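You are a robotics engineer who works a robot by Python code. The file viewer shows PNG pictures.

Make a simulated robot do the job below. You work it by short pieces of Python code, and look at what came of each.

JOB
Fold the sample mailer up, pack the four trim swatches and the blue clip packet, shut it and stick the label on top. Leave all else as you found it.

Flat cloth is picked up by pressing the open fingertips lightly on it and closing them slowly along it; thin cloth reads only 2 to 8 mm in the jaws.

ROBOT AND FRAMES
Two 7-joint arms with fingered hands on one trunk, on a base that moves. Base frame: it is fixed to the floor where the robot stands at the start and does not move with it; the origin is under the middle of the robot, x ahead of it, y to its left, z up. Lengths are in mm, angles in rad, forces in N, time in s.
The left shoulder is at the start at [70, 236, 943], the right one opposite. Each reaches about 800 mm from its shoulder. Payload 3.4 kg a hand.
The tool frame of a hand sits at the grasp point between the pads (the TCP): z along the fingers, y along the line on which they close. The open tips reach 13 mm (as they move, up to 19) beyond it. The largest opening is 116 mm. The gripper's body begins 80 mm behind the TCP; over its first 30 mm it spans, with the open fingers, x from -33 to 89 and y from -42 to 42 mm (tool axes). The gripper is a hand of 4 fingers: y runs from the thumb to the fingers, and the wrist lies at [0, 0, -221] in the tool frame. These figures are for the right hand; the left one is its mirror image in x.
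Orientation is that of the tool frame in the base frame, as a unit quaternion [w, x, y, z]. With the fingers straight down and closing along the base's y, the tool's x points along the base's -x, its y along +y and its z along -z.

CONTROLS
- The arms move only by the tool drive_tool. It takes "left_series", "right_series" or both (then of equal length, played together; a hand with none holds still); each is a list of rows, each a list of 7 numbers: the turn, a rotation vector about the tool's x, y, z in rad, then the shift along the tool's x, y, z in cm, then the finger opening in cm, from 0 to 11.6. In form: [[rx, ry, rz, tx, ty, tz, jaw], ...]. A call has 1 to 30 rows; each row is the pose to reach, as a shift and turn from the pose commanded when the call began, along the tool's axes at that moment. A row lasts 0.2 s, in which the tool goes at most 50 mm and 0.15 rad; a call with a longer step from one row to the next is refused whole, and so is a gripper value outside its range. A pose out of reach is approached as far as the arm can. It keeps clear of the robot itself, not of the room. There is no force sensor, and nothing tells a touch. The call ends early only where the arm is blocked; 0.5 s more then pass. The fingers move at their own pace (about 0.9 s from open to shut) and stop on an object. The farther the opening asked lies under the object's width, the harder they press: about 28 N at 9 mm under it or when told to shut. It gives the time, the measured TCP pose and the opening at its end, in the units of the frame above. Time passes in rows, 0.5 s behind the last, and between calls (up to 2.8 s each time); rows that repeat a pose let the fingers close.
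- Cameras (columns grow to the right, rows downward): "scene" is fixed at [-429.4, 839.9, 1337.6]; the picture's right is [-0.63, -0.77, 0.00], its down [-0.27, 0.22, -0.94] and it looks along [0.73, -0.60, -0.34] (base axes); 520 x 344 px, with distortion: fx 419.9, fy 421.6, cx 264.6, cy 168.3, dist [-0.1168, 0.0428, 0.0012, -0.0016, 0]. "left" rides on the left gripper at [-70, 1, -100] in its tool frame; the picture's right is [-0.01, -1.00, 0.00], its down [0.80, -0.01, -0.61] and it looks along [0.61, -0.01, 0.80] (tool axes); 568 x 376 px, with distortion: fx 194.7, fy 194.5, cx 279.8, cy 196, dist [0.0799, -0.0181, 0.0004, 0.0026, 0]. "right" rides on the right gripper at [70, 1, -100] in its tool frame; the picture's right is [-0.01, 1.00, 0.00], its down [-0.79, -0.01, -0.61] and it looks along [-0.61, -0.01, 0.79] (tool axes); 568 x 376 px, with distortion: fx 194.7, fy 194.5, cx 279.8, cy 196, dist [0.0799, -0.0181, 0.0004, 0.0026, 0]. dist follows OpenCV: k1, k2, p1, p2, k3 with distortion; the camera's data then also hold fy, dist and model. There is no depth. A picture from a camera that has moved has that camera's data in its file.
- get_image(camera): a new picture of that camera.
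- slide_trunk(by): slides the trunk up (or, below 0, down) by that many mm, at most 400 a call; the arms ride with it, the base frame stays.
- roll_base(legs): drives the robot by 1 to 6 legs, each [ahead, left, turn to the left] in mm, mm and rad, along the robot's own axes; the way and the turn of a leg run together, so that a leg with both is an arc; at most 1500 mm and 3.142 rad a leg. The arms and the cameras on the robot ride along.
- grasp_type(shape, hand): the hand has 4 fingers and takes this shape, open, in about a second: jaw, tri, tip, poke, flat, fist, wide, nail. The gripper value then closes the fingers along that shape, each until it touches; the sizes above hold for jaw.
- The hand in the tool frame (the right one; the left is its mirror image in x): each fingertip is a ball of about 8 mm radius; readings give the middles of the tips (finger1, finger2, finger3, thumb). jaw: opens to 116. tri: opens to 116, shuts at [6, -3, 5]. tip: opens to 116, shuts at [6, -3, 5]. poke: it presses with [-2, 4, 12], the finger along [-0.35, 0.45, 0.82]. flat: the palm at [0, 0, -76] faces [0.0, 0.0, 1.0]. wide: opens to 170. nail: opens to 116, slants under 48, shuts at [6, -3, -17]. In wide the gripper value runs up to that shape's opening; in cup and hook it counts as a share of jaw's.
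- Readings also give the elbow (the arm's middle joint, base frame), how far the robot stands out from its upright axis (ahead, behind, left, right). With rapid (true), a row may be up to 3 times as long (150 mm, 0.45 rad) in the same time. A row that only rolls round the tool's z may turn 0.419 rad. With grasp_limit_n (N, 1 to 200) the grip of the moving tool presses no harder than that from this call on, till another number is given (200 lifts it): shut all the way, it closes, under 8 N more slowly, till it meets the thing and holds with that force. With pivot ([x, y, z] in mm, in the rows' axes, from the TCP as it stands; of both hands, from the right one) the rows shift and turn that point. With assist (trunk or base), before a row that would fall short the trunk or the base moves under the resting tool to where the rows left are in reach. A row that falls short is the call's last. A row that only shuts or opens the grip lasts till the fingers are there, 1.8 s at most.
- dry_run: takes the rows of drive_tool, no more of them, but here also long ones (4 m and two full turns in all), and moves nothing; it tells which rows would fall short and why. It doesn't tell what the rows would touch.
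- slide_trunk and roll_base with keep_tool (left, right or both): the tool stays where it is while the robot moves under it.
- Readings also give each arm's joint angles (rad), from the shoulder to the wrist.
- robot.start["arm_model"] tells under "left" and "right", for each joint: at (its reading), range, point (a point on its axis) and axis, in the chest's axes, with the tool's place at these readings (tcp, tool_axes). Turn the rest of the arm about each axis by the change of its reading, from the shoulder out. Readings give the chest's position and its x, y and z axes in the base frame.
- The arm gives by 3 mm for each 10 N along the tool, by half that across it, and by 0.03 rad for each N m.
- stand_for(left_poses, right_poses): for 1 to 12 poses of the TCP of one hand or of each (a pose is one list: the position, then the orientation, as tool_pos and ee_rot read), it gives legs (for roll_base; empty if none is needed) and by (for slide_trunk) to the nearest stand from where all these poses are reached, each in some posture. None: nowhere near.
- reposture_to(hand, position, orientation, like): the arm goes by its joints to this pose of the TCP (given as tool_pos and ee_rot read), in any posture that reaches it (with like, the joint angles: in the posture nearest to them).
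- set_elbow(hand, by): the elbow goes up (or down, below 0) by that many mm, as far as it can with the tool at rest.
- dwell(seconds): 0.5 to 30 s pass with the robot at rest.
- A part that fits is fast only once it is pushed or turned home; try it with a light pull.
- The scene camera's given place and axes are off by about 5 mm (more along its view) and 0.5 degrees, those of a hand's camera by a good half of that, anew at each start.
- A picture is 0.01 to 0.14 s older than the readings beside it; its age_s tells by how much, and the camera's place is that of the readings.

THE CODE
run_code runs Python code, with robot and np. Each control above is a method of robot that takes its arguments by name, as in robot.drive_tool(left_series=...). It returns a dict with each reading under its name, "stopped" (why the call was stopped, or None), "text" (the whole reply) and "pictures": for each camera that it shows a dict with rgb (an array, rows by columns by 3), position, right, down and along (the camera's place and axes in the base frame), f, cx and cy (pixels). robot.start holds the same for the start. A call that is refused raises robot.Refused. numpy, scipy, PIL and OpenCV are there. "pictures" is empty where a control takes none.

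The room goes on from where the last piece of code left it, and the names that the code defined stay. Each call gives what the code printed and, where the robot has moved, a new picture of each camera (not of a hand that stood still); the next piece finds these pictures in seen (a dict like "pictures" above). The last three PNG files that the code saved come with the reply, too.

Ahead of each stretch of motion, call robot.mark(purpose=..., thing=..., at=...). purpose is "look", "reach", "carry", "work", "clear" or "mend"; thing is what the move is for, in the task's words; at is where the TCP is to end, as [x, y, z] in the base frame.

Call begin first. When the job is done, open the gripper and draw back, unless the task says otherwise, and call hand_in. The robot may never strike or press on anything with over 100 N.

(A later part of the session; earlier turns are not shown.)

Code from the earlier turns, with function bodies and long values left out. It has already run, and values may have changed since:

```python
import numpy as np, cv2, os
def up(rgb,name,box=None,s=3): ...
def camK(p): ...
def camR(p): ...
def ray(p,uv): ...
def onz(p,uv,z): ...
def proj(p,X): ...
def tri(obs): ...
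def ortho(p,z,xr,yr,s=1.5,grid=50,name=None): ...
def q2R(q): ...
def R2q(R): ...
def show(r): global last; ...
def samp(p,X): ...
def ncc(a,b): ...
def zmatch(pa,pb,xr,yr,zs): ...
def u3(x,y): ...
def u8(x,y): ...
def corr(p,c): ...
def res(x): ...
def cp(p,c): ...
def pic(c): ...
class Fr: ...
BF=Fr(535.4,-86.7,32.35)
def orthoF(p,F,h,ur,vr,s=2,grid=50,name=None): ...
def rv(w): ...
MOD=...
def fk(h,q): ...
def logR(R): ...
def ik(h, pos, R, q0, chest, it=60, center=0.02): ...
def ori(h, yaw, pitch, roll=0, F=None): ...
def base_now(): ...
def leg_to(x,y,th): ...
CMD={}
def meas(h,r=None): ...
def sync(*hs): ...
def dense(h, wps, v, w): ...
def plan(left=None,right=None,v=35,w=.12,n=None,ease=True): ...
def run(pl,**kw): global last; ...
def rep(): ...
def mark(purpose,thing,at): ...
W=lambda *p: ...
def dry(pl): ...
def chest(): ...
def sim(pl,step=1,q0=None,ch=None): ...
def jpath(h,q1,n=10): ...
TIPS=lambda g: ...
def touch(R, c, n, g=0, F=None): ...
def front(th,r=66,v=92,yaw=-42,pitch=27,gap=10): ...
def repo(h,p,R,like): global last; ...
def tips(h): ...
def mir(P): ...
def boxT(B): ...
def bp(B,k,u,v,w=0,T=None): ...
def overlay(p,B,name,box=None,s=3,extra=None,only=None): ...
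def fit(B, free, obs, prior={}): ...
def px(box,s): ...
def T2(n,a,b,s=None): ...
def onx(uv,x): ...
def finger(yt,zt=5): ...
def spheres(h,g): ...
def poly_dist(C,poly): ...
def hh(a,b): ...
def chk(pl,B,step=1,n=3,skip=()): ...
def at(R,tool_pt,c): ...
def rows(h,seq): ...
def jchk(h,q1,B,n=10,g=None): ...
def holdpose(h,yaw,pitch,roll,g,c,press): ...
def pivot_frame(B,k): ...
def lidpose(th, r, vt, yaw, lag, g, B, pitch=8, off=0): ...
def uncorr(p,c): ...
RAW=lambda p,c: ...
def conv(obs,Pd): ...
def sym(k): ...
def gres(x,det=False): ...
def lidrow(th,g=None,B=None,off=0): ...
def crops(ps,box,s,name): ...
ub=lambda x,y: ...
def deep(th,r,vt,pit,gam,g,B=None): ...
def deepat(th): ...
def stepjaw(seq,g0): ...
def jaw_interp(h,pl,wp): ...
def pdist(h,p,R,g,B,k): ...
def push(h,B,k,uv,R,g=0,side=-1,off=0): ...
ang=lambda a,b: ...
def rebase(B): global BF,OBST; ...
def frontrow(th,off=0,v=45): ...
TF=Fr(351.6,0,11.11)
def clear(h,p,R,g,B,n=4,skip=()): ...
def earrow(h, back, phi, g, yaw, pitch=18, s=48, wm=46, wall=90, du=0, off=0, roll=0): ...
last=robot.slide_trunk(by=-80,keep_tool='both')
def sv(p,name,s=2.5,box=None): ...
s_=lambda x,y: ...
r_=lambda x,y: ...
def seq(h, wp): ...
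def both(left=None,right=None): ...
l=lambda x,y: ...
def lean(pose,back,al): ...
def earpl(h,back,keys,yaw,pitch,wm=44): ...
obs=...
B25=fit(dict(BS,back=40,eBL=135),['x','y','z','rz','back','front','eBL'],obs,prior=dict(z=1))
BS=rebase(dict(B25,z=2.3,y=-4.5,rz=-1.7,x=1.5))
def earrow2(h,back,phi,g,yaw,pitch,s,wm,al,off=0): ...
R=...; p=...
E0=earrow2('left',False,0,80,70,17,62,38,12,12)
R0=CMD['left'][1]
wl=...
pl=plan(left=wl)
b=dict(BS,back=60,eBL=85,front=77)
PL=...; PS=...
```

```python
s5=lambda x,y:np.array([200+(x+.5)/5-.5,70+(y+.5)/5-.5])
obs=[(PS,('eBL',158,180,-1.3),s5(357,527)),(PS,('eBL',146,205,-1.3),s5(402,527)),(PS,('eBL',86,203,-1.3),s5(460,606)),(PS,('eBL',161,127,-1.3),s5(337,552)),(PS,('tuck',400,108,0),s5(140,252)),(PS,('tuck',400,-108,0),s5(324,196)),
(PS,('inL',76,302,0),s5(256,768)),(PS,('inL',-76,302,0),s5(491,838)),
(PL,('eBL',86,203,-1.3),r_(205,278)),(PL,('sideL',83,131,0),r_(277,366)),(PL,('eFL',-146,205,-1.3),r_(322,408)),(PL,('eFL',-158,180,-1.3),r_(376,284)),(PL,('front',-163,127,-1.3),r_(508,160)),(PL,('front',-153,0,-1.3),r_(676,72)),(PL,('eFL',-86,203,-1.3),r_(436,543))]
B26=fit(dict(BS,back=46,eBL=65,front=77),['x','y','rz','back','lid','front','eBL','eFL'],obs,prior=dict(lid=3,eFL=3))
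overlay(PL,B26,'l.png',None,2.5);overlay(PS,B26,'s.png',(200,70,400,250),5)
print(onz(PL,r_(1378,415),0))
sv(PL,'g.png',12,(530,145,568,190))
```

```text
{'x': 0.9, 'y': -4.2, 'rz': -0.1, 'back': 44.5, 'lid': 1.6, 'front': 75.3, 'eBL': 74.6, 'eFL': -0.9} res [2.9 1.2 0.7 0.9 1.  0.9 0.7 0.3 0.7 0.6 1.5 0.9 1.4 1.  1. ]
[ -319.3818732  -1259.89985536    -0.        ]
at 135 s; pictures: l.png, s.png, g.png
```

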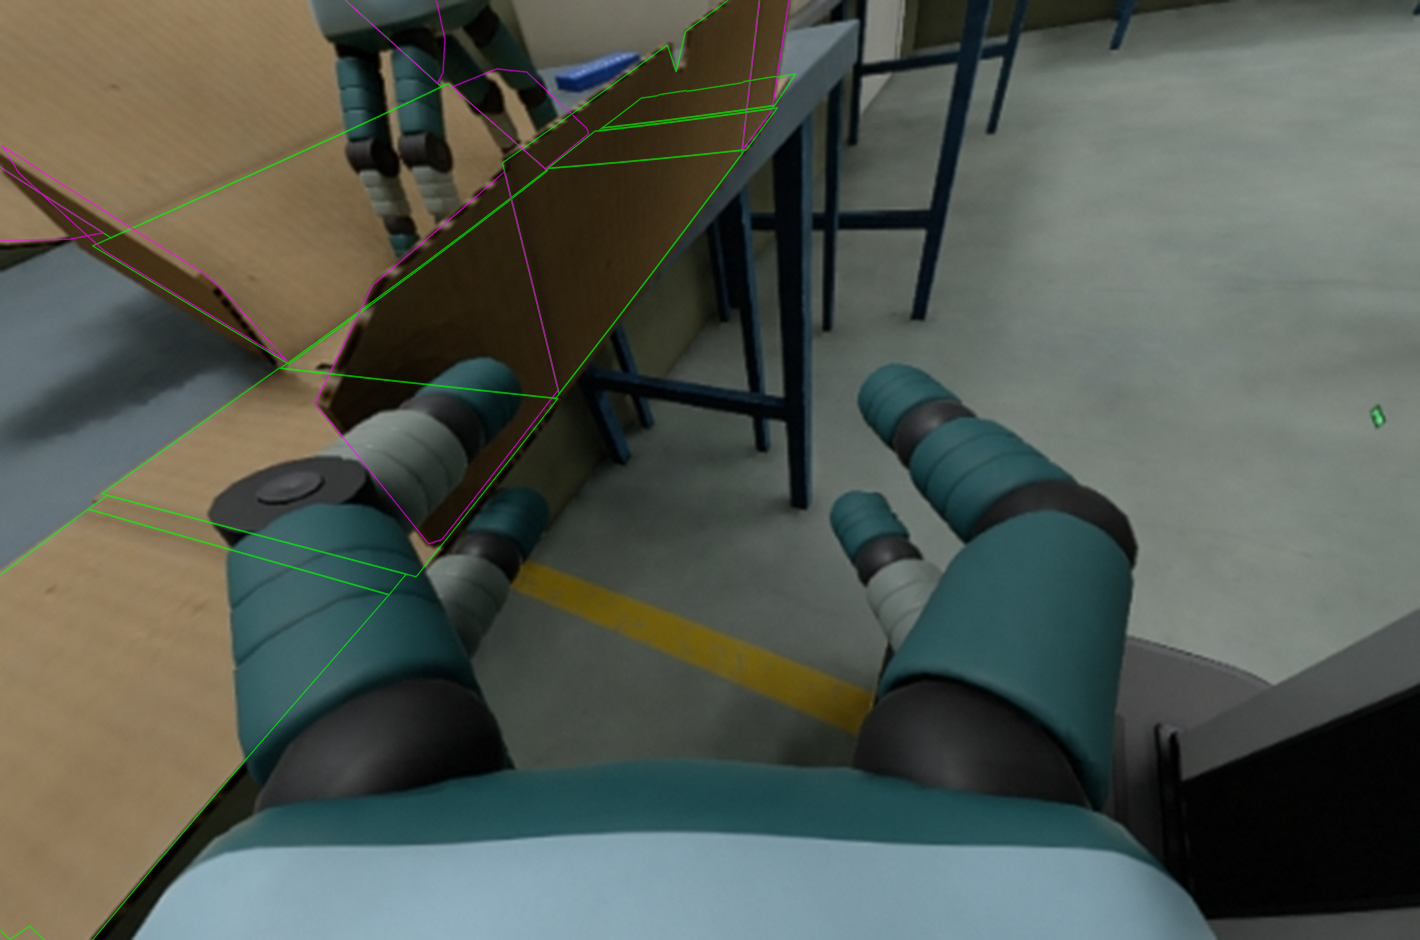

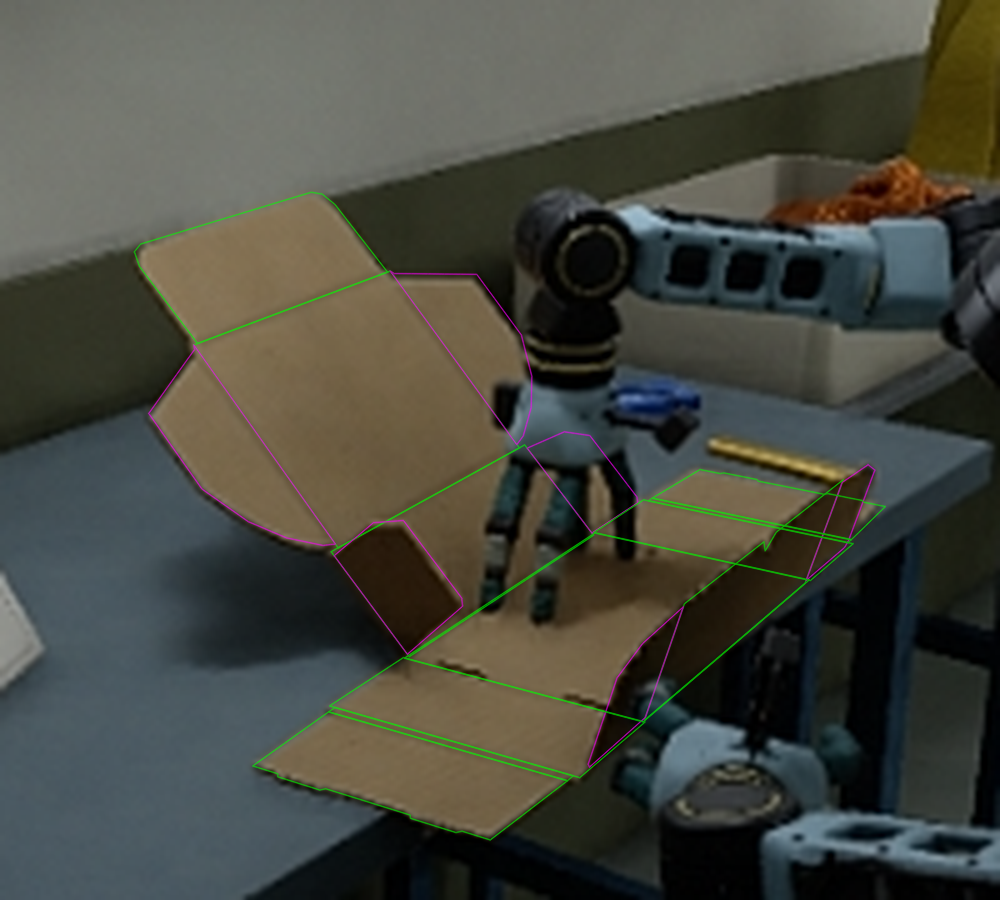

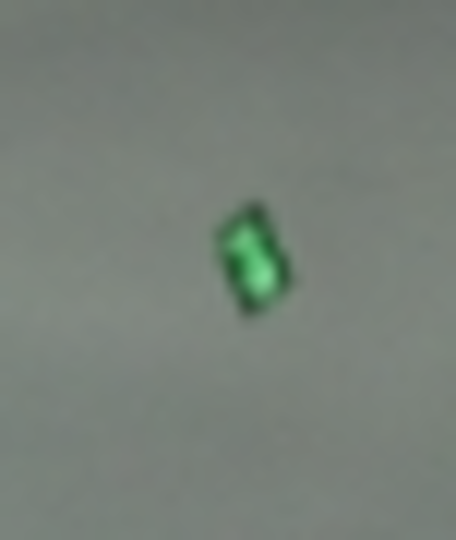

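```python
BS=rebase(B26)
keys=((0,80,62,38,12,1),(25,80,62,38,12,2),(50,80,60,38,12,2),(75,76,56,38,12,2),(92,66,52,38,12,2),(110,54,50,38,12,2),(126,44,50,38,12,2),(140,35,50,38,12,2),(152,26,50,38,12,2),(152,26,50,38,12,2))
wl=[(*earrow2('left',False,phi,g,70,17,s,wm,al),n) for phi,g,s,wm,al,n in keys]
for (p,R,g,n),k in zip(wl,keys): print(k[0],BF.l(p).round(0),clear('left',p,R,g,dict(BS,front=78,eFL=k[0]),4))
pl=both(left=wl)
if dry(pl):
    mark('work','sample mailer',wl[-1][0]);run(pl,grasp_limit_n=9)
    PL=pic('left');PS=pic('scene');b=dict(BS,front=78,eFL=150);overlay(PL,b,'l.png',None,2.5);overlay(PS,b,'s.png',(200,70,400,250),5);print(tips('left'))
```

```text
frame [421.2 -96.3 802. ] 17.0
0 [-148.  177.   26.] [(1, 'eFL', 'tipc+'), (14, 'sideL', 'tipb+'), (22, 'topL', 'disb+'), (24, 'inL', 'disb+')]
25 [-123.  177.   32.] [(1, 'eFL', 'tipc+'), (11, 'sideL', 'tipb+'), (15, 'topL', 'disb+'), (17, 'inL', 'disb+')]
50 [-101.  165.   36.] [(1, 'eFL', 'tipc+'), (16, 'sideL', 'tipb+'), (22, 'topL', 'midb+'), (23, 'inL', 'midb+')]
75 [-86. 145.  39.] [(0, 'eFL', 'tipc+'), (19, 'sideL', 'tipb+'), (22, 'table', 'tipb+'), (26, 'front', 'tipc-')]
92 [-79. 130.  41.] [(0, 'eFL', 'tipc+'), (15, 'front', 'tipc-'), (19, 'sideL', 'tipb+'), (22, 'table', 'tipb+')]
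110 [-75. 115.  42.] [(0, 'eFL', 'tipc+'), (4, 'front', 'tipc-'), (17, 'base', 'tipb-'), (19, 'sideL', 'tipb+')]
126 [-74. 102.  42.] [(-1, 'eFL', 'tipc+'), (-1, 'front', 'tipc-'), (13, 'base', 'tipb-'), (21, 'table', 'tipb+')]
140 [-76.  92.  41.] [(-3, 'front', 'tipc-'), (-1, 'eFL', 'tipc+'), (13, 'base', 'tipb-'), (21, 'table', 'tipb+')]
152 [-81.  85.  41.] [(-3, 'front', 'tipc-'), (-1, 'eFL', 'tipc+'), (12, 'base', 'tipb-'), (23, 'sideL', 'midb+')]
152 [-81.  85.  41.] [(-3, 'front', 'tipc-'), (-1, 'eFL', 'tipc+'), (12, 'base', 'tipb-'), (23, 'sideL', 'midb+')]
rows 19 every row is in reach
t 139.7
left F [-83.1  79.7  43. ] err [-2.5 -5.2  2.4] rot [-0.02  -0.    -0.017] gap 19.9 q [-0.52  0.47 -0.16  2.23  1.52 -0.72  0.1 ] elb [-430.  420.  104.]
right F [ 59.2 -34.8  10.8] err [ 0.2 -0.6  7.1] rot [ 0.002 -0.    -0.002] gap 114.7 q [ 1.04  0.23 -1.12  1.33  0.98 -1.72 -0.77] elb [-164. -240.  204.]
[[-68.4  76.   64.5]
 [-65.1  86.6  26.9]
 [-94.3  76.2  21.2]
 [-99.4  65.9  56.8]]
at 140 s; pictures: scene, left, l.png, s.png
```

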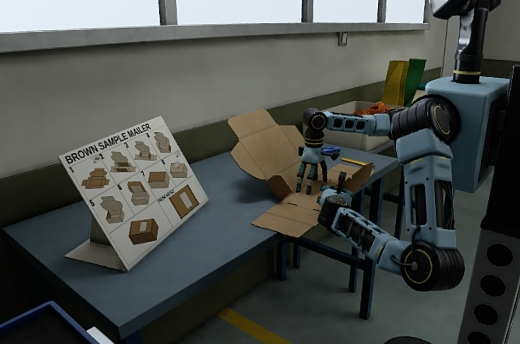

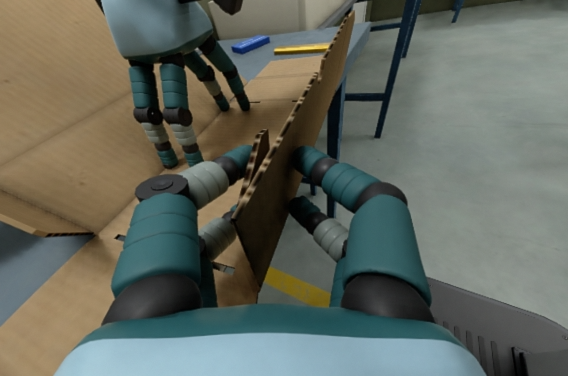

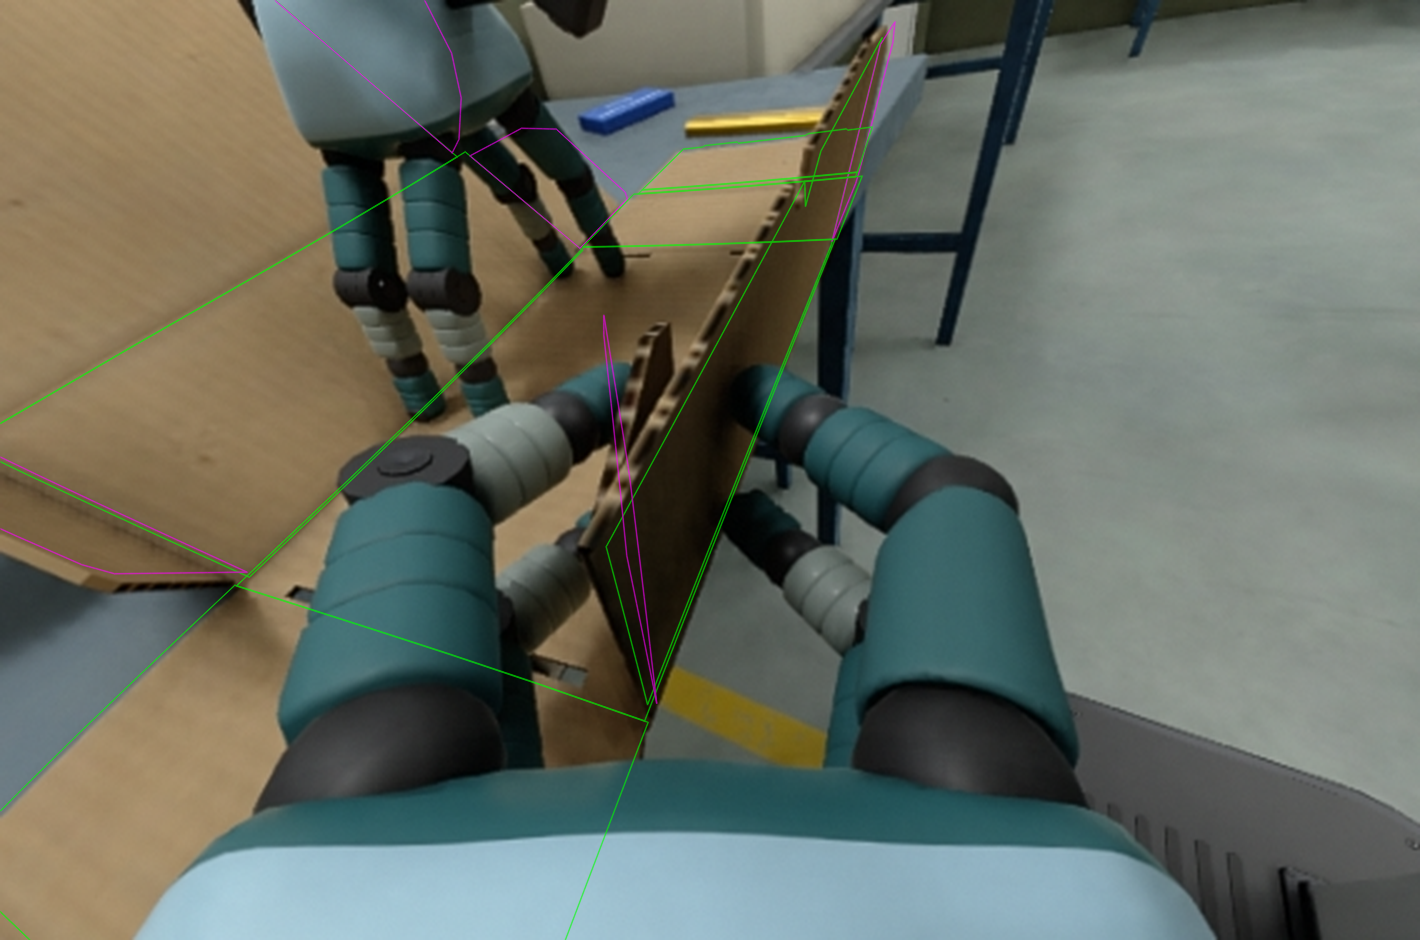

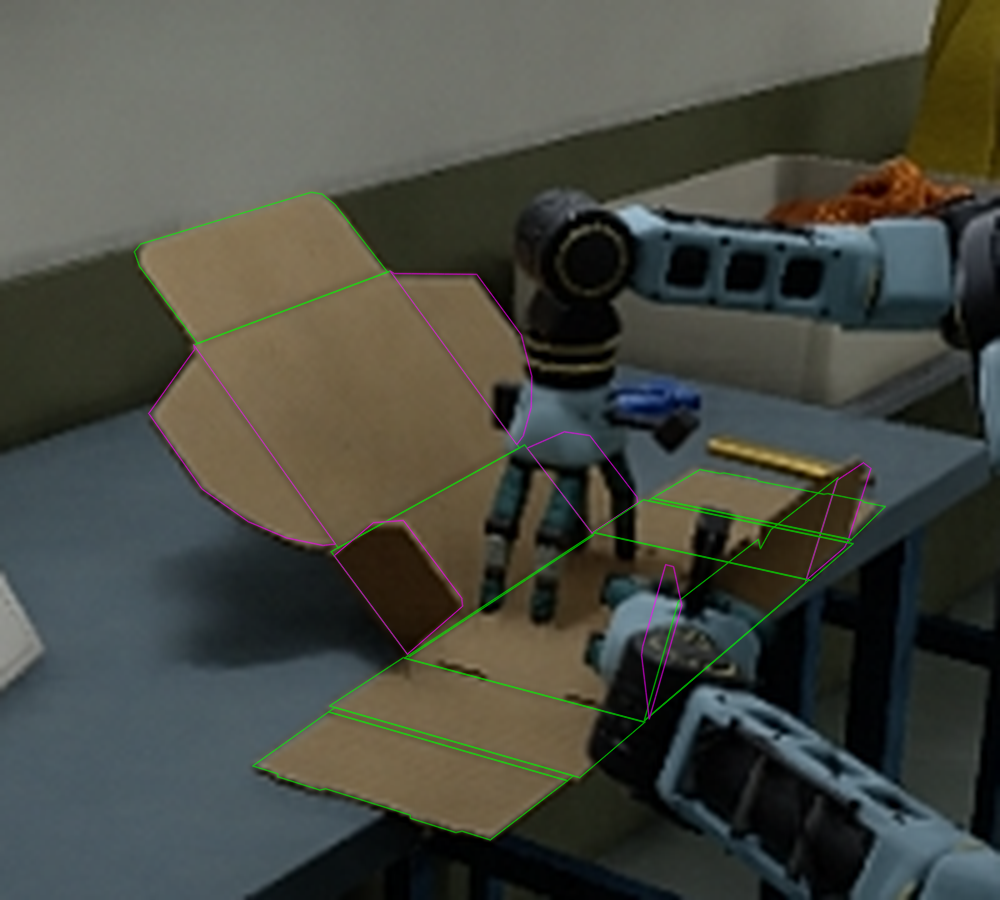

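```python
def toTF(p): return TF.l(p).round(1)
print('box centre TF',toTF(BF.o),'R',toTF(CMD['right'][0]))
def earpt(B,k,h,s,w=-1.3):
    f=1 if k[1]=='B' else -1;sg=1 if k[2]=='L' else -1
    return bp(B,k,f*(82+h),sg*(127+s),w)
def pinchpose(al,g,up=0):
    # both pairs on the back-left ear (at 90 deg), wall leaning al
    b=dict(BS,back=90-al,eBL=90);c=(earpt(b,'eBL',30,62)+earpt(b,'eBL',52,31))/2
    R=ori('left',0,55+al,180);return BF.w(c)-R[:,2]*(5+up),R,g
P0=pinchpose(45,64,62)
print(BF.l(P0[0]),ik('left',P0[0],P0[1],[.6,.3,-1.1,1.7,1,-1.7,-.6],chest())[:3])
p0,R0=CMD['left'];dR=logR(P0[1]@R0.T);Rs=lambda s:rv(dR*s)@R0
wl=[(W(-84,112,45),R0,42,16),(W(-92,165,60),R0,50,28),(W(-80,190,125),Rs(.2),64,40),(W(0,160,160),Rs(.6),64,40),(P0[0]+[0,0,12],Rs(.95),64,35),(*P0,20)]
RV=ori('right',0,90,180);RV2=ori('right',-5.5,90,180)
pl=plan(left=wl,w=.135);N=len(pl['left']);print(N)
pr,Rr=CMD['right']
sr=seq('right',[(pr,Rr,116,3),(W(59,-35,17),Rr,116,1),(W(55,-38,18),Rr,116,1),(W(-45,-48,18),RV2,116,4),(W(-73,-47,17),RV2,116,5)])
pl['right']=sr+[sr[-1]]*(N-len(sr))
b=dict(BS,front=80,eFL=90);chk(pl,b,2,2);print(toTF(sr[-1][0]));dry(pl)
```

```text
box centre TF [  49.7 -107.9    0. ] R [ 112.  -135.8    3.7]
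[ 89.74534061 127.         128.85396281] (array([ 1.64003564,  0.40456402, -1.6339453 ,  1.19792974,  1.78058848, -1.67192947, -0.66755359]), np.float64(7.105427357601002e-14), np.float64(3.215734815597842e-16))
20
l 0 [-81.  91.  41.] [(-8, 'eFL', 'midc+'), (7, 'front', 'tipc-')] hands 96
l 2 [-88. 133.  49.] [(-2, 'eFL', 'tipc+'), (16, 'front', 'tipc-')] hands 129
l 4 [-89. 175.  73.] [(32, 'front', 'tipc-'), (33, 'eFL', 'tipc-')] hands 161
l 6 [-81. 190. 121.] [(59, 'eFL', 'tipb-'), (60, 'front', 'tipb-')] hands 167
l 8 [-68. 186. 140.] [(68, 'eFL', 'tipb-'), (69, 'front', 'tipb-')] hands 162
l 10 [-39. 175. 154.] [(72, 'eFL', 'tipb-'), (77, 'front', 'tipc-')] hands 144
l 12 [ -6. 162. 160.] [(66, 'eBL', 'tipb+'), (75, 'eFL', 'tipc-')] hands 135
l 14 [ 31. 149. 158.] [(57, 'eBL', 'tipb+'), (78, 'eFL', 'tipc-')] hands 136
l 16 [ 73. 133. 151.] [(35, 'eBL', 'tipb-'), (82, 'lid', 'tipb+')] hands 142
l 18 [ 90. 127. 138.] [(32, 'eBL', 'tipc-'), (63, 'lid', 'tipb+')] hands 137
l 19 [ 90. 127. 129.] [(26, 'eBL', 'tipc-'), (58, 'dustL', 'tipb-')] hands 134
r 0 [ 59. -34.   4.] [(-8, 'table', 'tipc+'), (-7, 'base', 'tipb-')] hands 96
r 2 [ 59. -34.   4.] [(-8, 'table', 'tipc+'), (-7, 'base', 'tipb-')] hands 129
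r 4 [ 55. -38.  18.] [(2, 'base', 'tipc+'), (4, 'back', 'tipb-')] hands 161
r 6 [  5. -43.  18.] [(3, 'base', 'tipc+'), (5, 'table', 'tipc+')] hands 167
r 8 [-45. -48.  18.] [(3, 'base', 'tipc+'), (4, 'front', 'tipc-')] hands 162
r 10 [-56. -48.  18.] [(-7, 'front', 'tipc-'), (2, 'base', 'tipc+')] hands 144
r 12 [-67. -47.  17.] [(-12, 'front', 'knuc-'), (2, 'base', 'tipc+')] hands 135
r 14 [-73. -47.  17.] [(-13, 'front', 'proc-'), (2, 'base', 'tipb+')] hands 136
r 16 [-73. -47.  17.] [(-13, 'front', 'proc-'), (2, 'base', 'tipb+')] hands 142
r 18 [-73. -47.  17.] [(-13, 'front', 'proc-'), (2, 'base', 'tipb+')] hands 137
r 19 [-73. -47.  17.] [(-13, 'front', 'proc-'), (2, 'base', 'tipb+')] hands 134
[ -18.1 -162.1   17. ]
rows 20 every row is in reach
at 140 s; pictures: scene
```

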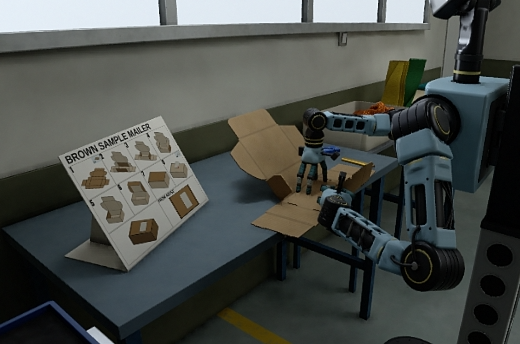

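```python
mark('mend','sample mailer',sr[-1][0]);run(pl);sync()
PL=pic('left');PS=pic('scene');PR=pic('right')
b=dict(BS,x=-10,y=3,rz=-4.5,front=76,eFL=90)
overlay(PL,b,'l.png',None,2.5);overlay(PS,b,'s.png',(200,70,400,250),5);overlay(PR,b,'r.png',None,2.5)
```

```text
t 145.1
left F [ 89.6 119.7 129.1] err [-0.1 -7.3  0.2] rot [-0.016  0.002 -0.016] gap 63.7 q [ 1.4   0.39 -1.23  1.24  1.48 -1.87 -0.65] elb [-82. 340. 295.]
right F [-74.5 -49.6  16.4] err [-1.5 -2.6 -0.6] rot [0.003 0.005 0.001] gap 116.3 q [ 0.93  0.55 -1.21  2.    1.08 -1.78 -0.28] elb [-210. -319.  190.]
at 145 s; pictures: scene, right, left, l.png, s.png, r.png
```

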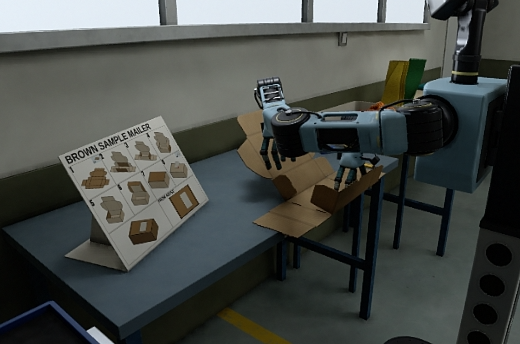

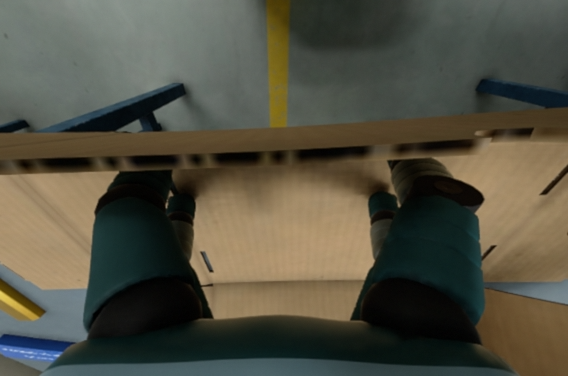

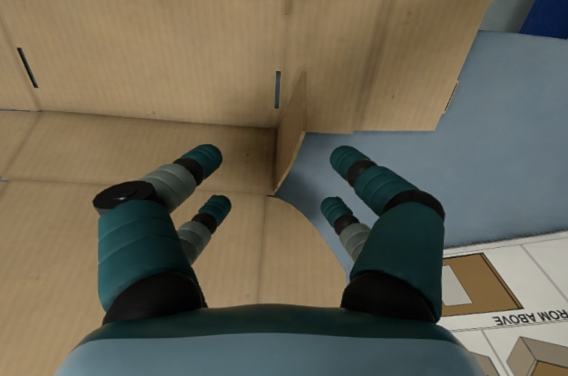

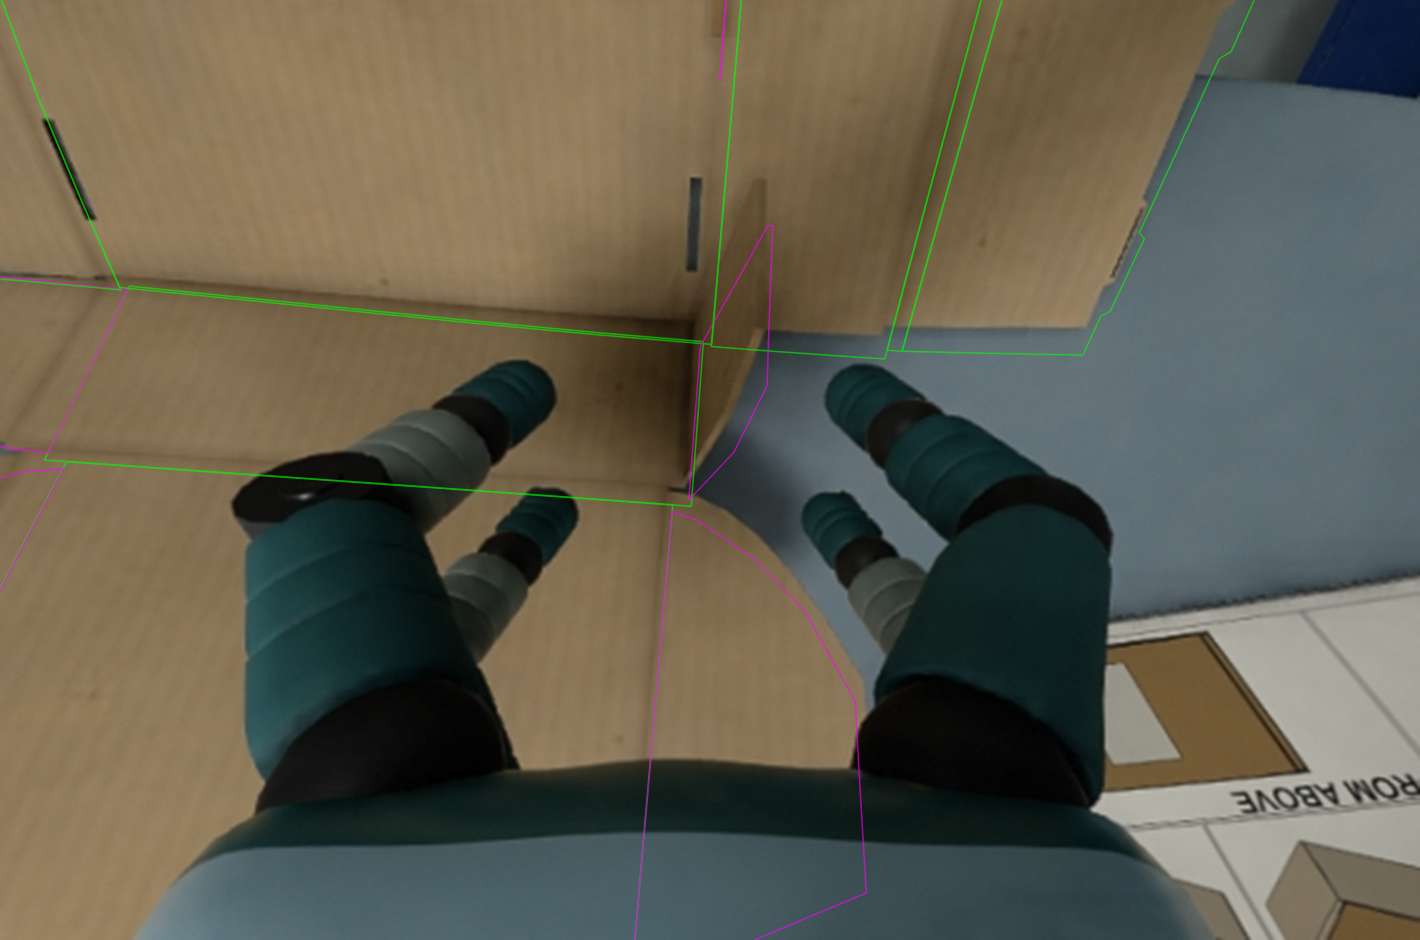

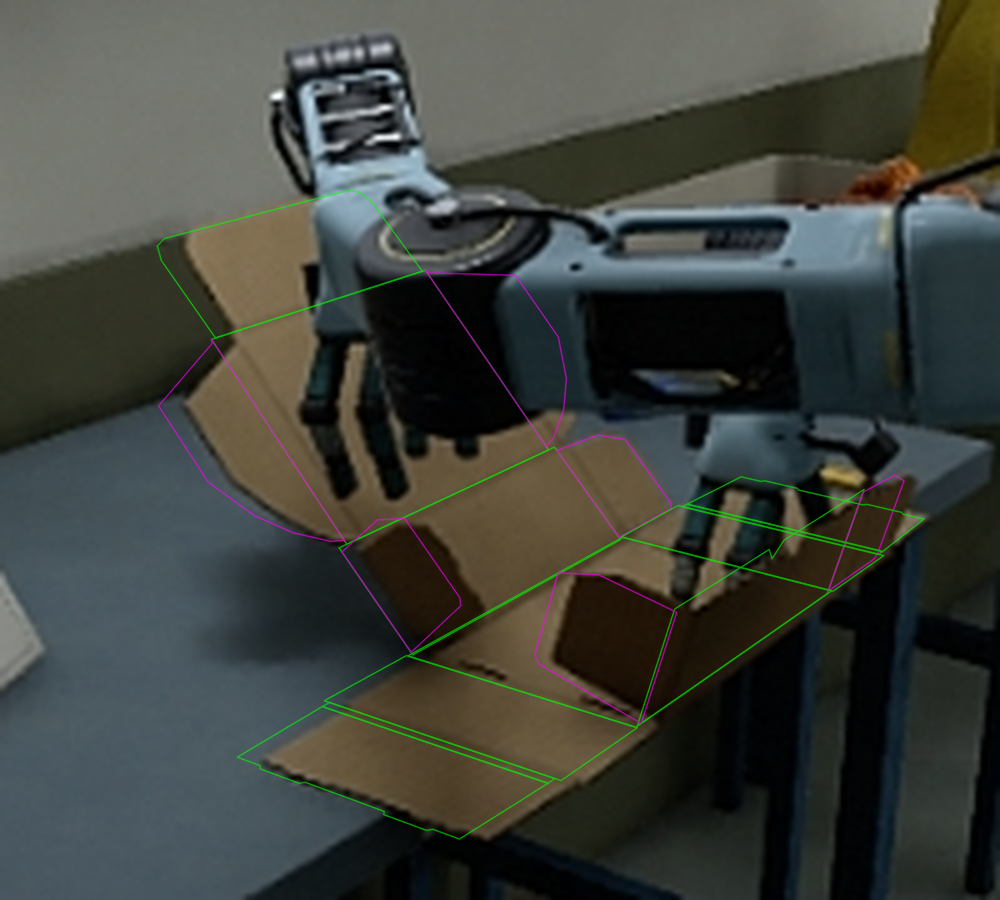

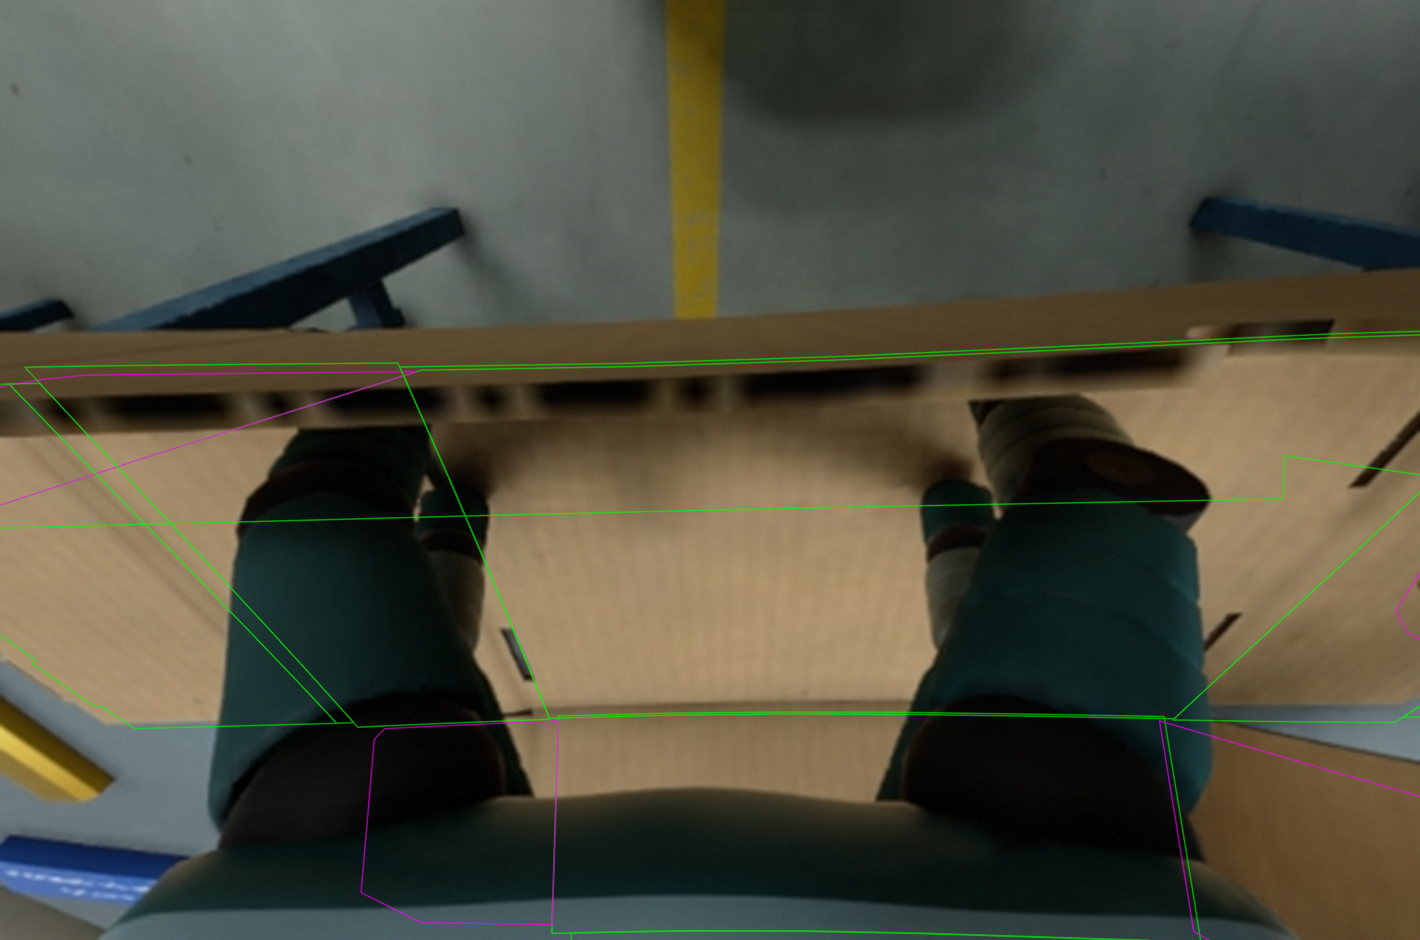

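```python
obs=[(PL,('base',27,124.5,0),r_(696,178)),(PL,('base',60,124.5,0),r_(692,270)),(PL,('base',27,-124.5,0),r_(48,120)),(PL,('base',60,-124.5,0),r_(91,218)),(PL,('sideL',83,214,0),r_(881,334)),(PL,('inL',76,302,0),r_(1088,326)),
(PL,('eBL',86,204,-1.3),r_(760,181)),(PL,('eBL',146,205,-1.3),r_(760,330)),(PL,('back',164,123,0),r_(678,488)),(PL,('eFL',-86,204,-1.3),r_(717,36)),
(PR,('base',27,-124.5,0),r_(506,630)),(PR,('base',60,-124.5,0),r_(530,680)),(PR,('base',27,124.5,0),r_(1234,615)),(PR,('base',-27,124.5,0),r_(1358,486)),(PR,('front',-163,-10,-2.6),r_(1190,332)),(PR,('inR',76,-302,0),r_(106,724)),
(PS,('inL',76,302,0),s5(263,764)),(PS,('inL',-76,302,0),s5(484,838)),(PS,('eFL',-146,205,-1.3),s5(572,577)),(PS,('eFL',-86,204,-1.3),s5(555,655)),(PS,('front',-163,127,-1.3),s5(686,608)),(PS,('tuck',400,108,0),s5(185,245))]
B27=fit(dict(b,eFL=100),['x','y','rz','back','lid','front','eBL','eFL'],obs,prior=dict(lid=3))
BS=rebase(B27);print('box centre TF',toTF(BF.o),BF.l(chest()[:3]))
overlay(PL,BS,'l.png',None,2.5);overlay(PS,BS,'s.png',(200,70,400,250),5);overlay(PR,BS,'r.png',None,2.5);rep()
```

```text
{'x': -17.5, 'y': -5.1, 'rz': -3.3, 'back': 47.5, 'lid': 0.3, 'front': 72.5, 'eBL': 73.1, 'eFL': 85.8} res [ 2.6  2.3  1.9  1.7  2.   3.3  1.6  0.9  3.6  3.1  2.   1.8  1.8  3.  13.9  3.9  1.   1.4  1.9  0.4  4.3  1.9]
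frame [ 405.9 -106.2  802. ] 13.8
box centre TF [  32.8 -114.7    0. ] [-426.67020292   43.12061936  329.9       ]
t 145.1
left F [ 99.8 130.6 129.1] err [0. 0. 0.] rot [0. 0. 0.] gap 63.7 q [ 1.4   0.39 -1.23  1.24  1.48 -1.87 -0.65] elb [-84. 341. 295.]
right F [-54.3 -47.7  16.4] err [0. 0. 0.] rot [0. 0. 0.] gap 116.3 q [ 0.93  0.55 -1.21  2.    1.08 -1.78 -0.28] elb [-175. -324.  190.]
at 145 s; pictures: l.png, s.png, r.png
```

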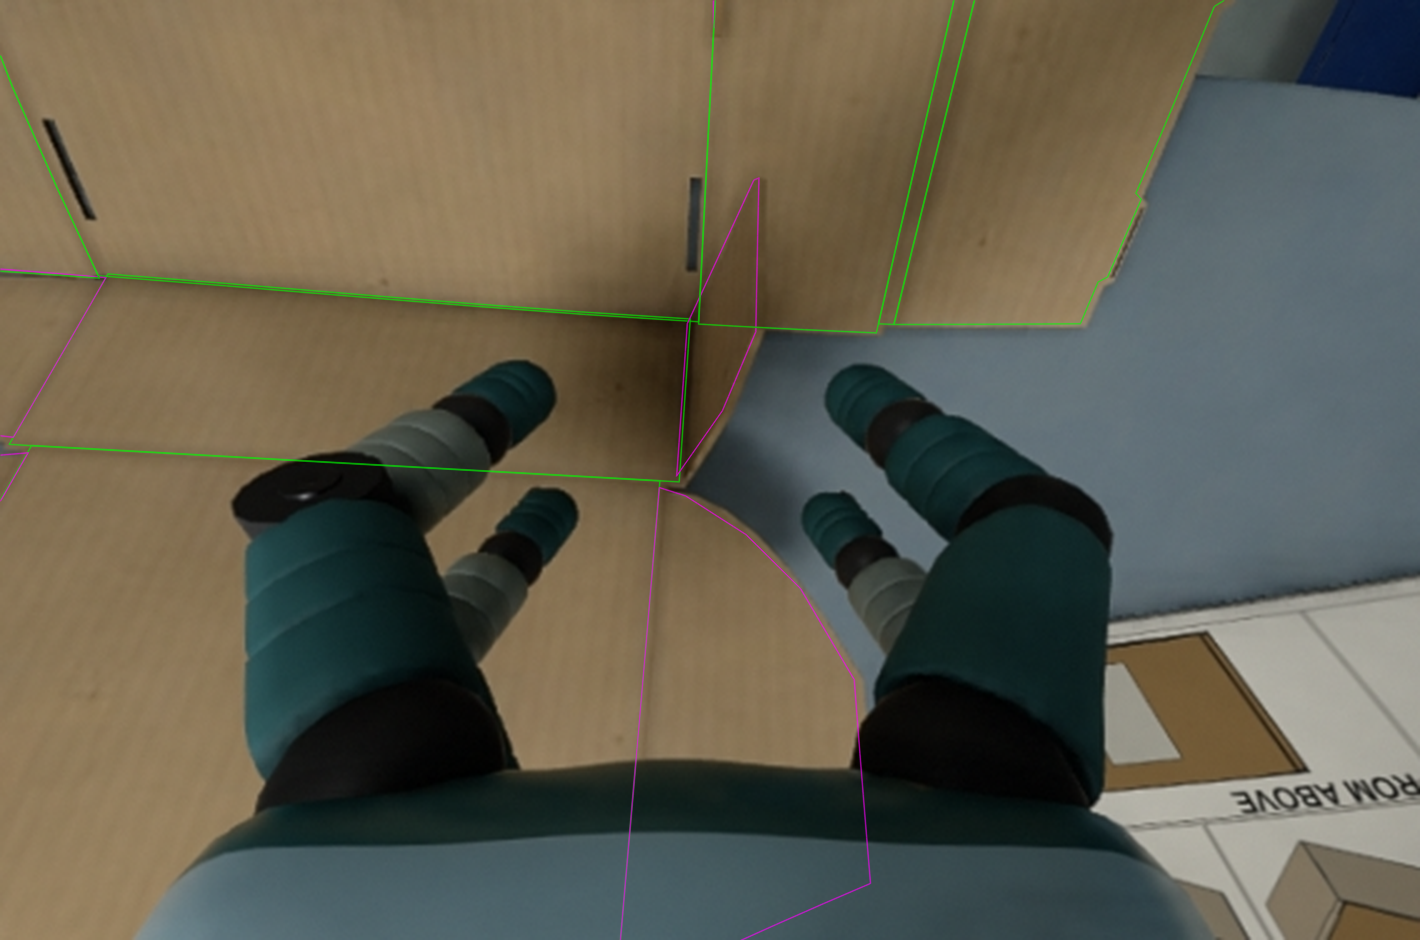

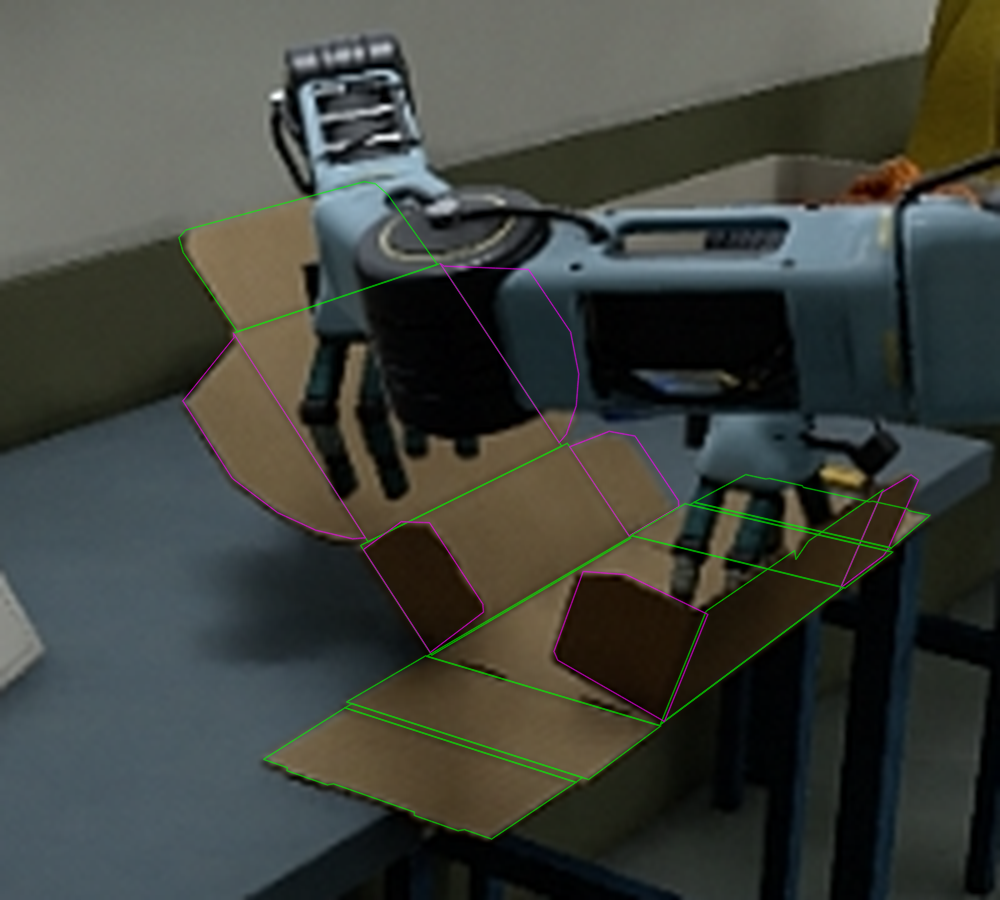

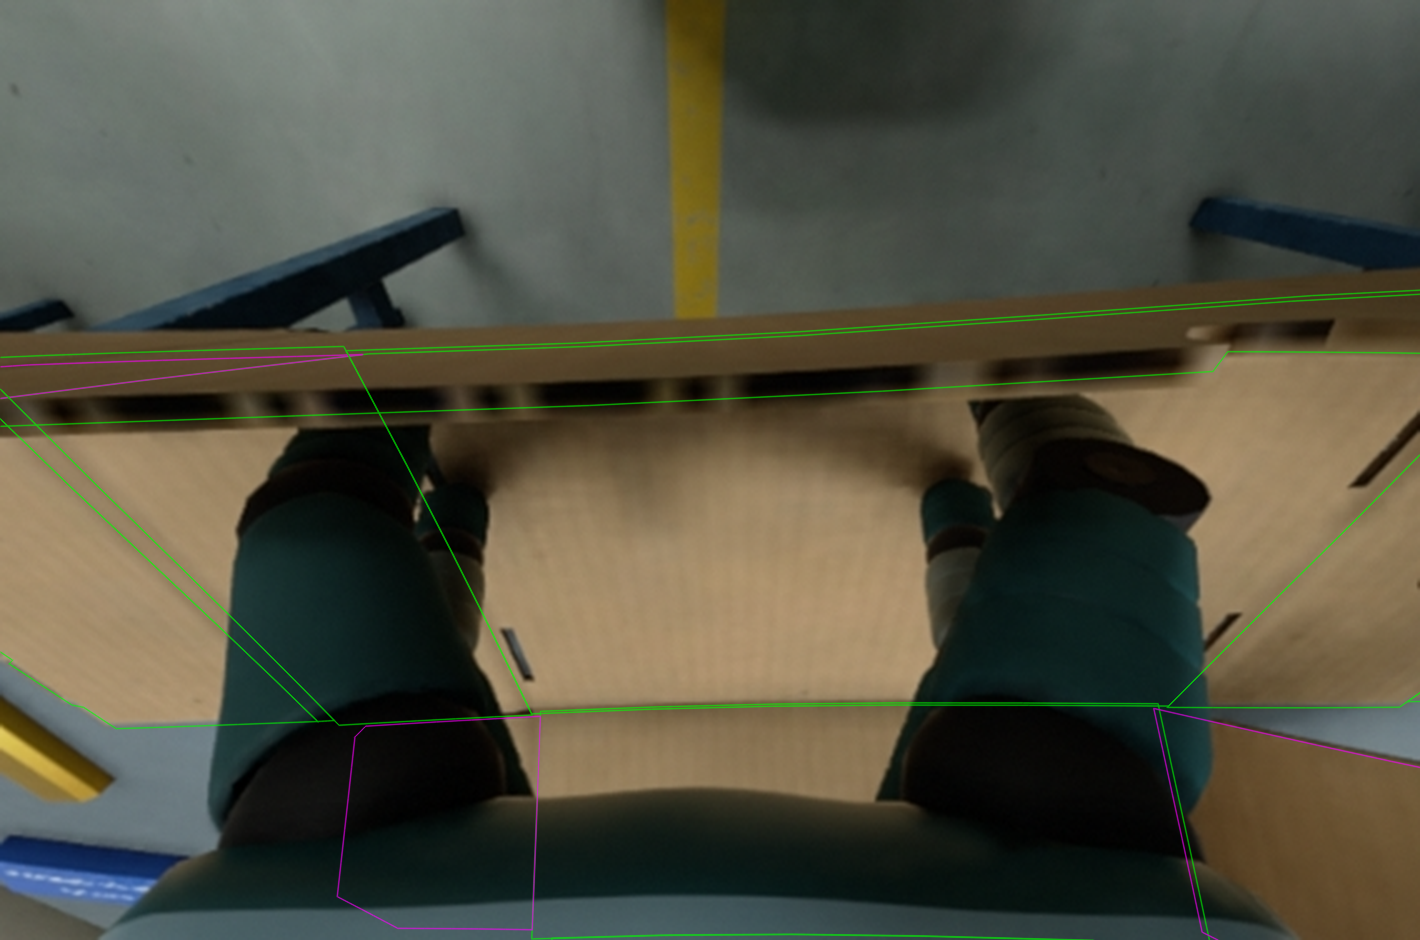

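```python
def pinchpose(al,g,up=0,dv=2):
    b=dict(BS,back=90-al,eBL=90);c=(earpt(b,'eBL',30,62)+earpt(b,'eBL',52,31))/2+[0,dv,0]
    R=ori('left',0,55+al,180);return BF.w(c)-R[:,2]*(5+up),R,g
LV=ori('left',0,90,180)
wl=[(*pinchpose(43,56,14),2),(*pinchpose(43,40,0),1),(*pinchpose(43,0,0),3),(*pinchpose(32,0),2),(*pinchpose(21,0),2),(*pinchpose(11,0),2)]
p1,R1,_=pinchpose(11,0)
wl+=[(p1,R1,116,1),(W(26,131,42),ori('left',0,77,180),116,2),(W(14,131,22),LV,116,2)]
sl=seq('left',wl);print(len(sl))
def earR(phi,g,s,du,al,yaw,back=True,wm=44,pitch=17,off=0): return lean(earrow('right',back,phi,g,yaw,pitch,s=s,wm=wm,du=du,off=off),back,al)
S0=earR(0,72,56,38,0,76);print(BF.l(S0[0]))
p0,R0=CMD['right'];dR=logR(S0[1]@R0.T);Rs=lambda s:rv(dR*s)@R0
wr=[(W(-44,-52,50),R0,116,30),(W(-30,-95,110),Rs(.1),100,40),(W(10,-220,118),Rs(.5),72,42),(W(110,-268,80),Rs(.88),72,42),(W(165,-245,52),Rs(1),72,30),(S0[0],S0[1],72,22)]
pl=plan(right=wr,w=.135);N=len(pl['right']);print(N)
N=max(N,len(sl));pl['left']=sl+[sl[-1]]*(N-len(sl));pl['right']=[(p0,R0,116)]*(N-len(pl['right']))+pl['right']
al=[43]*6+[37,32,26,21,16,11,12,16]+[20]*20
chk(pl,lambda i:dict(BS,back=90-al[i],eBL=80),1,2);dry(pl)
```

```text
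17
[ 173.48014788 -198.2840555    45.46185852]
21
r 0 [-50. -49.  30.] [(8, 'front', 'tipc-'), (12, 'eFR', 'tipc-')] hands 114
r 1 [-41. -55.  59.] [(24, 'front', 'tipc-'), (27, 'eFR', 'tipc-')] hands 89
r 2 [-34. -78.  98.] [(37, 'eFR', 'tipc-'), (37, 'front', 'tipc-')] hands 104
r 3 [ -28. -103.  111.] [(47, 'eFR', 'tipc-'), (48, 'front', 'tipc-')] hands 143
r 4 [ -22. -125.  113.] [(49, 'eFR', 'tipc-'), (57, 'front', 'tipc-')] hands 167
r 5 [ -18. -148.  115.] [(51, 'eFR', 'tipc-'), (70, 'front', 'tipc-')] hands 189
r 6 [ -13. -171.  117.] [(55, 'eFR', 'tipc-'), (84, 'front', 'tipc-')] hands 205
r 7 [  -7. -191.  117.] [(60, 'eFR', 'tipc-'), (82, 'inR', 'tipb-')] hands 223
r 8 [   0. -208.  118.] [(67, 'dustR', 'knub+'), (68, 'eFR', 'tipc-')] hands 241
r 9 [  10. -220.  118.] [(50, 'dustR', 'knub+'), (63, 'eBR', 'tipb+')] hands 256
r 10 [  23. -230.  116.] [(43, 'dustR', 'midb+'), (50, 'eBR', 'tipb+')] hands 268
r 11 [  38. -239.  112.] [(28, 'dustR', 'disc+'), (42, 'eBR', 'tipb+')] hands 282
r 12 [  55. -248.  106.] [(32, 'dustR', 'tipc+'), (44, 'eBR', 'tipb+')] hands 278
r 13 [  72. -256.   98.] [(44, 'dustR', 'tipc+'), (51, 'eBR', 'tipb+')] hands 296
r 14 [  91. -263.   89.] [(52, 'inR', 'tipb-'), (55, 'table', 'tipb-')] hands 305
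r 15 [ 110. -268.   80.] [(45, 'inR', 'tipb-'), (48, 'table', 'tipb-')] hands 308
r 16 [ 138. -264.   67.] [(36, 'table', 'tipb-'), (38, 'eBR', 'tipc-')] hands 306
r 17 [ 163. -249.   54.] [(23, 'eBR', 'tipc-'), (26, 'table', 'tipb-')] hands 295
r 18 [ 168. -231.   49.] [(17, 'eBR', 'tipc-'), (21, 'table', 'tipb+')] hands 279
r 19 [ 172. -210.   46.] [(10, 'eBR', 'midc-'), (19, 'table', 'tipb+')] hands 260
r 20 [ 173. -198.   45.] [(7, 'eBR', 'midc-'), (18, 'table', 'tipb+')] hands 250
l 0 [ 89. 130. 105.] [(16, 'eBL', 'tipc-'), (38, 'back', 'tipb+')] hands 114
l 1 [ 79. 129.  82.] [(16, 'eBL', 'tipc-'), (30, 'back', 'tipb+')] hands 89
l 2 [ 77. 129.  68.] [(9, 'eBL', 'tipc-'), (22, 'back', 'tipb+')] hands 104
l 3 [ 77. 129.  68.] [(-8, 'eBL', 'tipc-'), (22, 'back', 'tipb+')] hands 143
l 4 [ 77. 129.  68.] [(-8, 'eBL', 'tipc-'), (22, 'back', 'tipb+')] hands 167
l 5 [ 77. 129.  68.] [(-8, 'eBL', 'tipc-'), (22, 'back', 'tipb+')] hands 189
l 6 [ 70. 129.  67.] [(-8, 'eBL', 'tipc-'), (21, 'back', 'tipb+')] hands 205
l 7 [ 64. 129.  65.] [(-8, 'eBL', 'tipc-'), (22, 'back', 'tipb+')] hands 223
l 8 [ 58. 129.  63.] [(-8, 'eBL', 'tipc-'), (21, 'back', 'tipb+')] hands 241
l 9 [ 52. 129.  61.] [(-8, 'eBL', 'tipc-'), (22, 'back', 'tipb+')] hands 256
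l 10 [ 47. 129.  58.] [(-8, 'eBL', 'tipc-'), (20, 'eFL', 'cam')] hands 268
l 11 [ 42. 129.  55.] [(-8, 'eBL', 'tipc-'), (9, 'eFL', 'cam')] hands 282
l 12 [ 42. 129.  55.] [(9, 'eFL', 'cam'), (23, 'back', 'tipb+')] hands 278
l 13 [ 34. 130.  48.] [(13, 'eFL', 'cam'), (27, 'base', 'tipc+')] hands 296
l 14 [ 26. 131.  42.] [(16, 'eFL', 'cam'), (23, 'base', 'tipc+')] hands 305
l 15 [ 20. 131.  32.] [(15, 'base', 'tipc+'), (15, 'eFL', 'cam')] hands 308
l 16 [ 14. 131.  22.] [(7, 'base', 'tipc+'), (7, 'sideL', 'tipc-')] hands 306
l 17 [ 14. 131.  22.] [(7, 'base', 'tipc+'), (7, 'sideL', 'tipc-')] hands 295
l 18 [ 14. 131.  22.] [(7, 'base', 'tipc+'), (7, 'sideL', 'tipc-')] hands 279
l 19 [ 14. 131.  22.] [(7, 'base', 'tipc+'), (7, 'sideL', 'tipc-')] hands 260
l 20 [ 14. 131.  22.] [(7, 'base', 'tipc+'), (7, 'sideL', 'tipc-')] hands 250
rows 21 right hand would fall short: row 18, 19 (row 18: the arm is stretched; short by 22.0 mm and 0.07 rad; another posture of the arm reaches the last pose; with assist the robot looks for a place from which the rows are in reach)
at 145 s; pictures: scene
```

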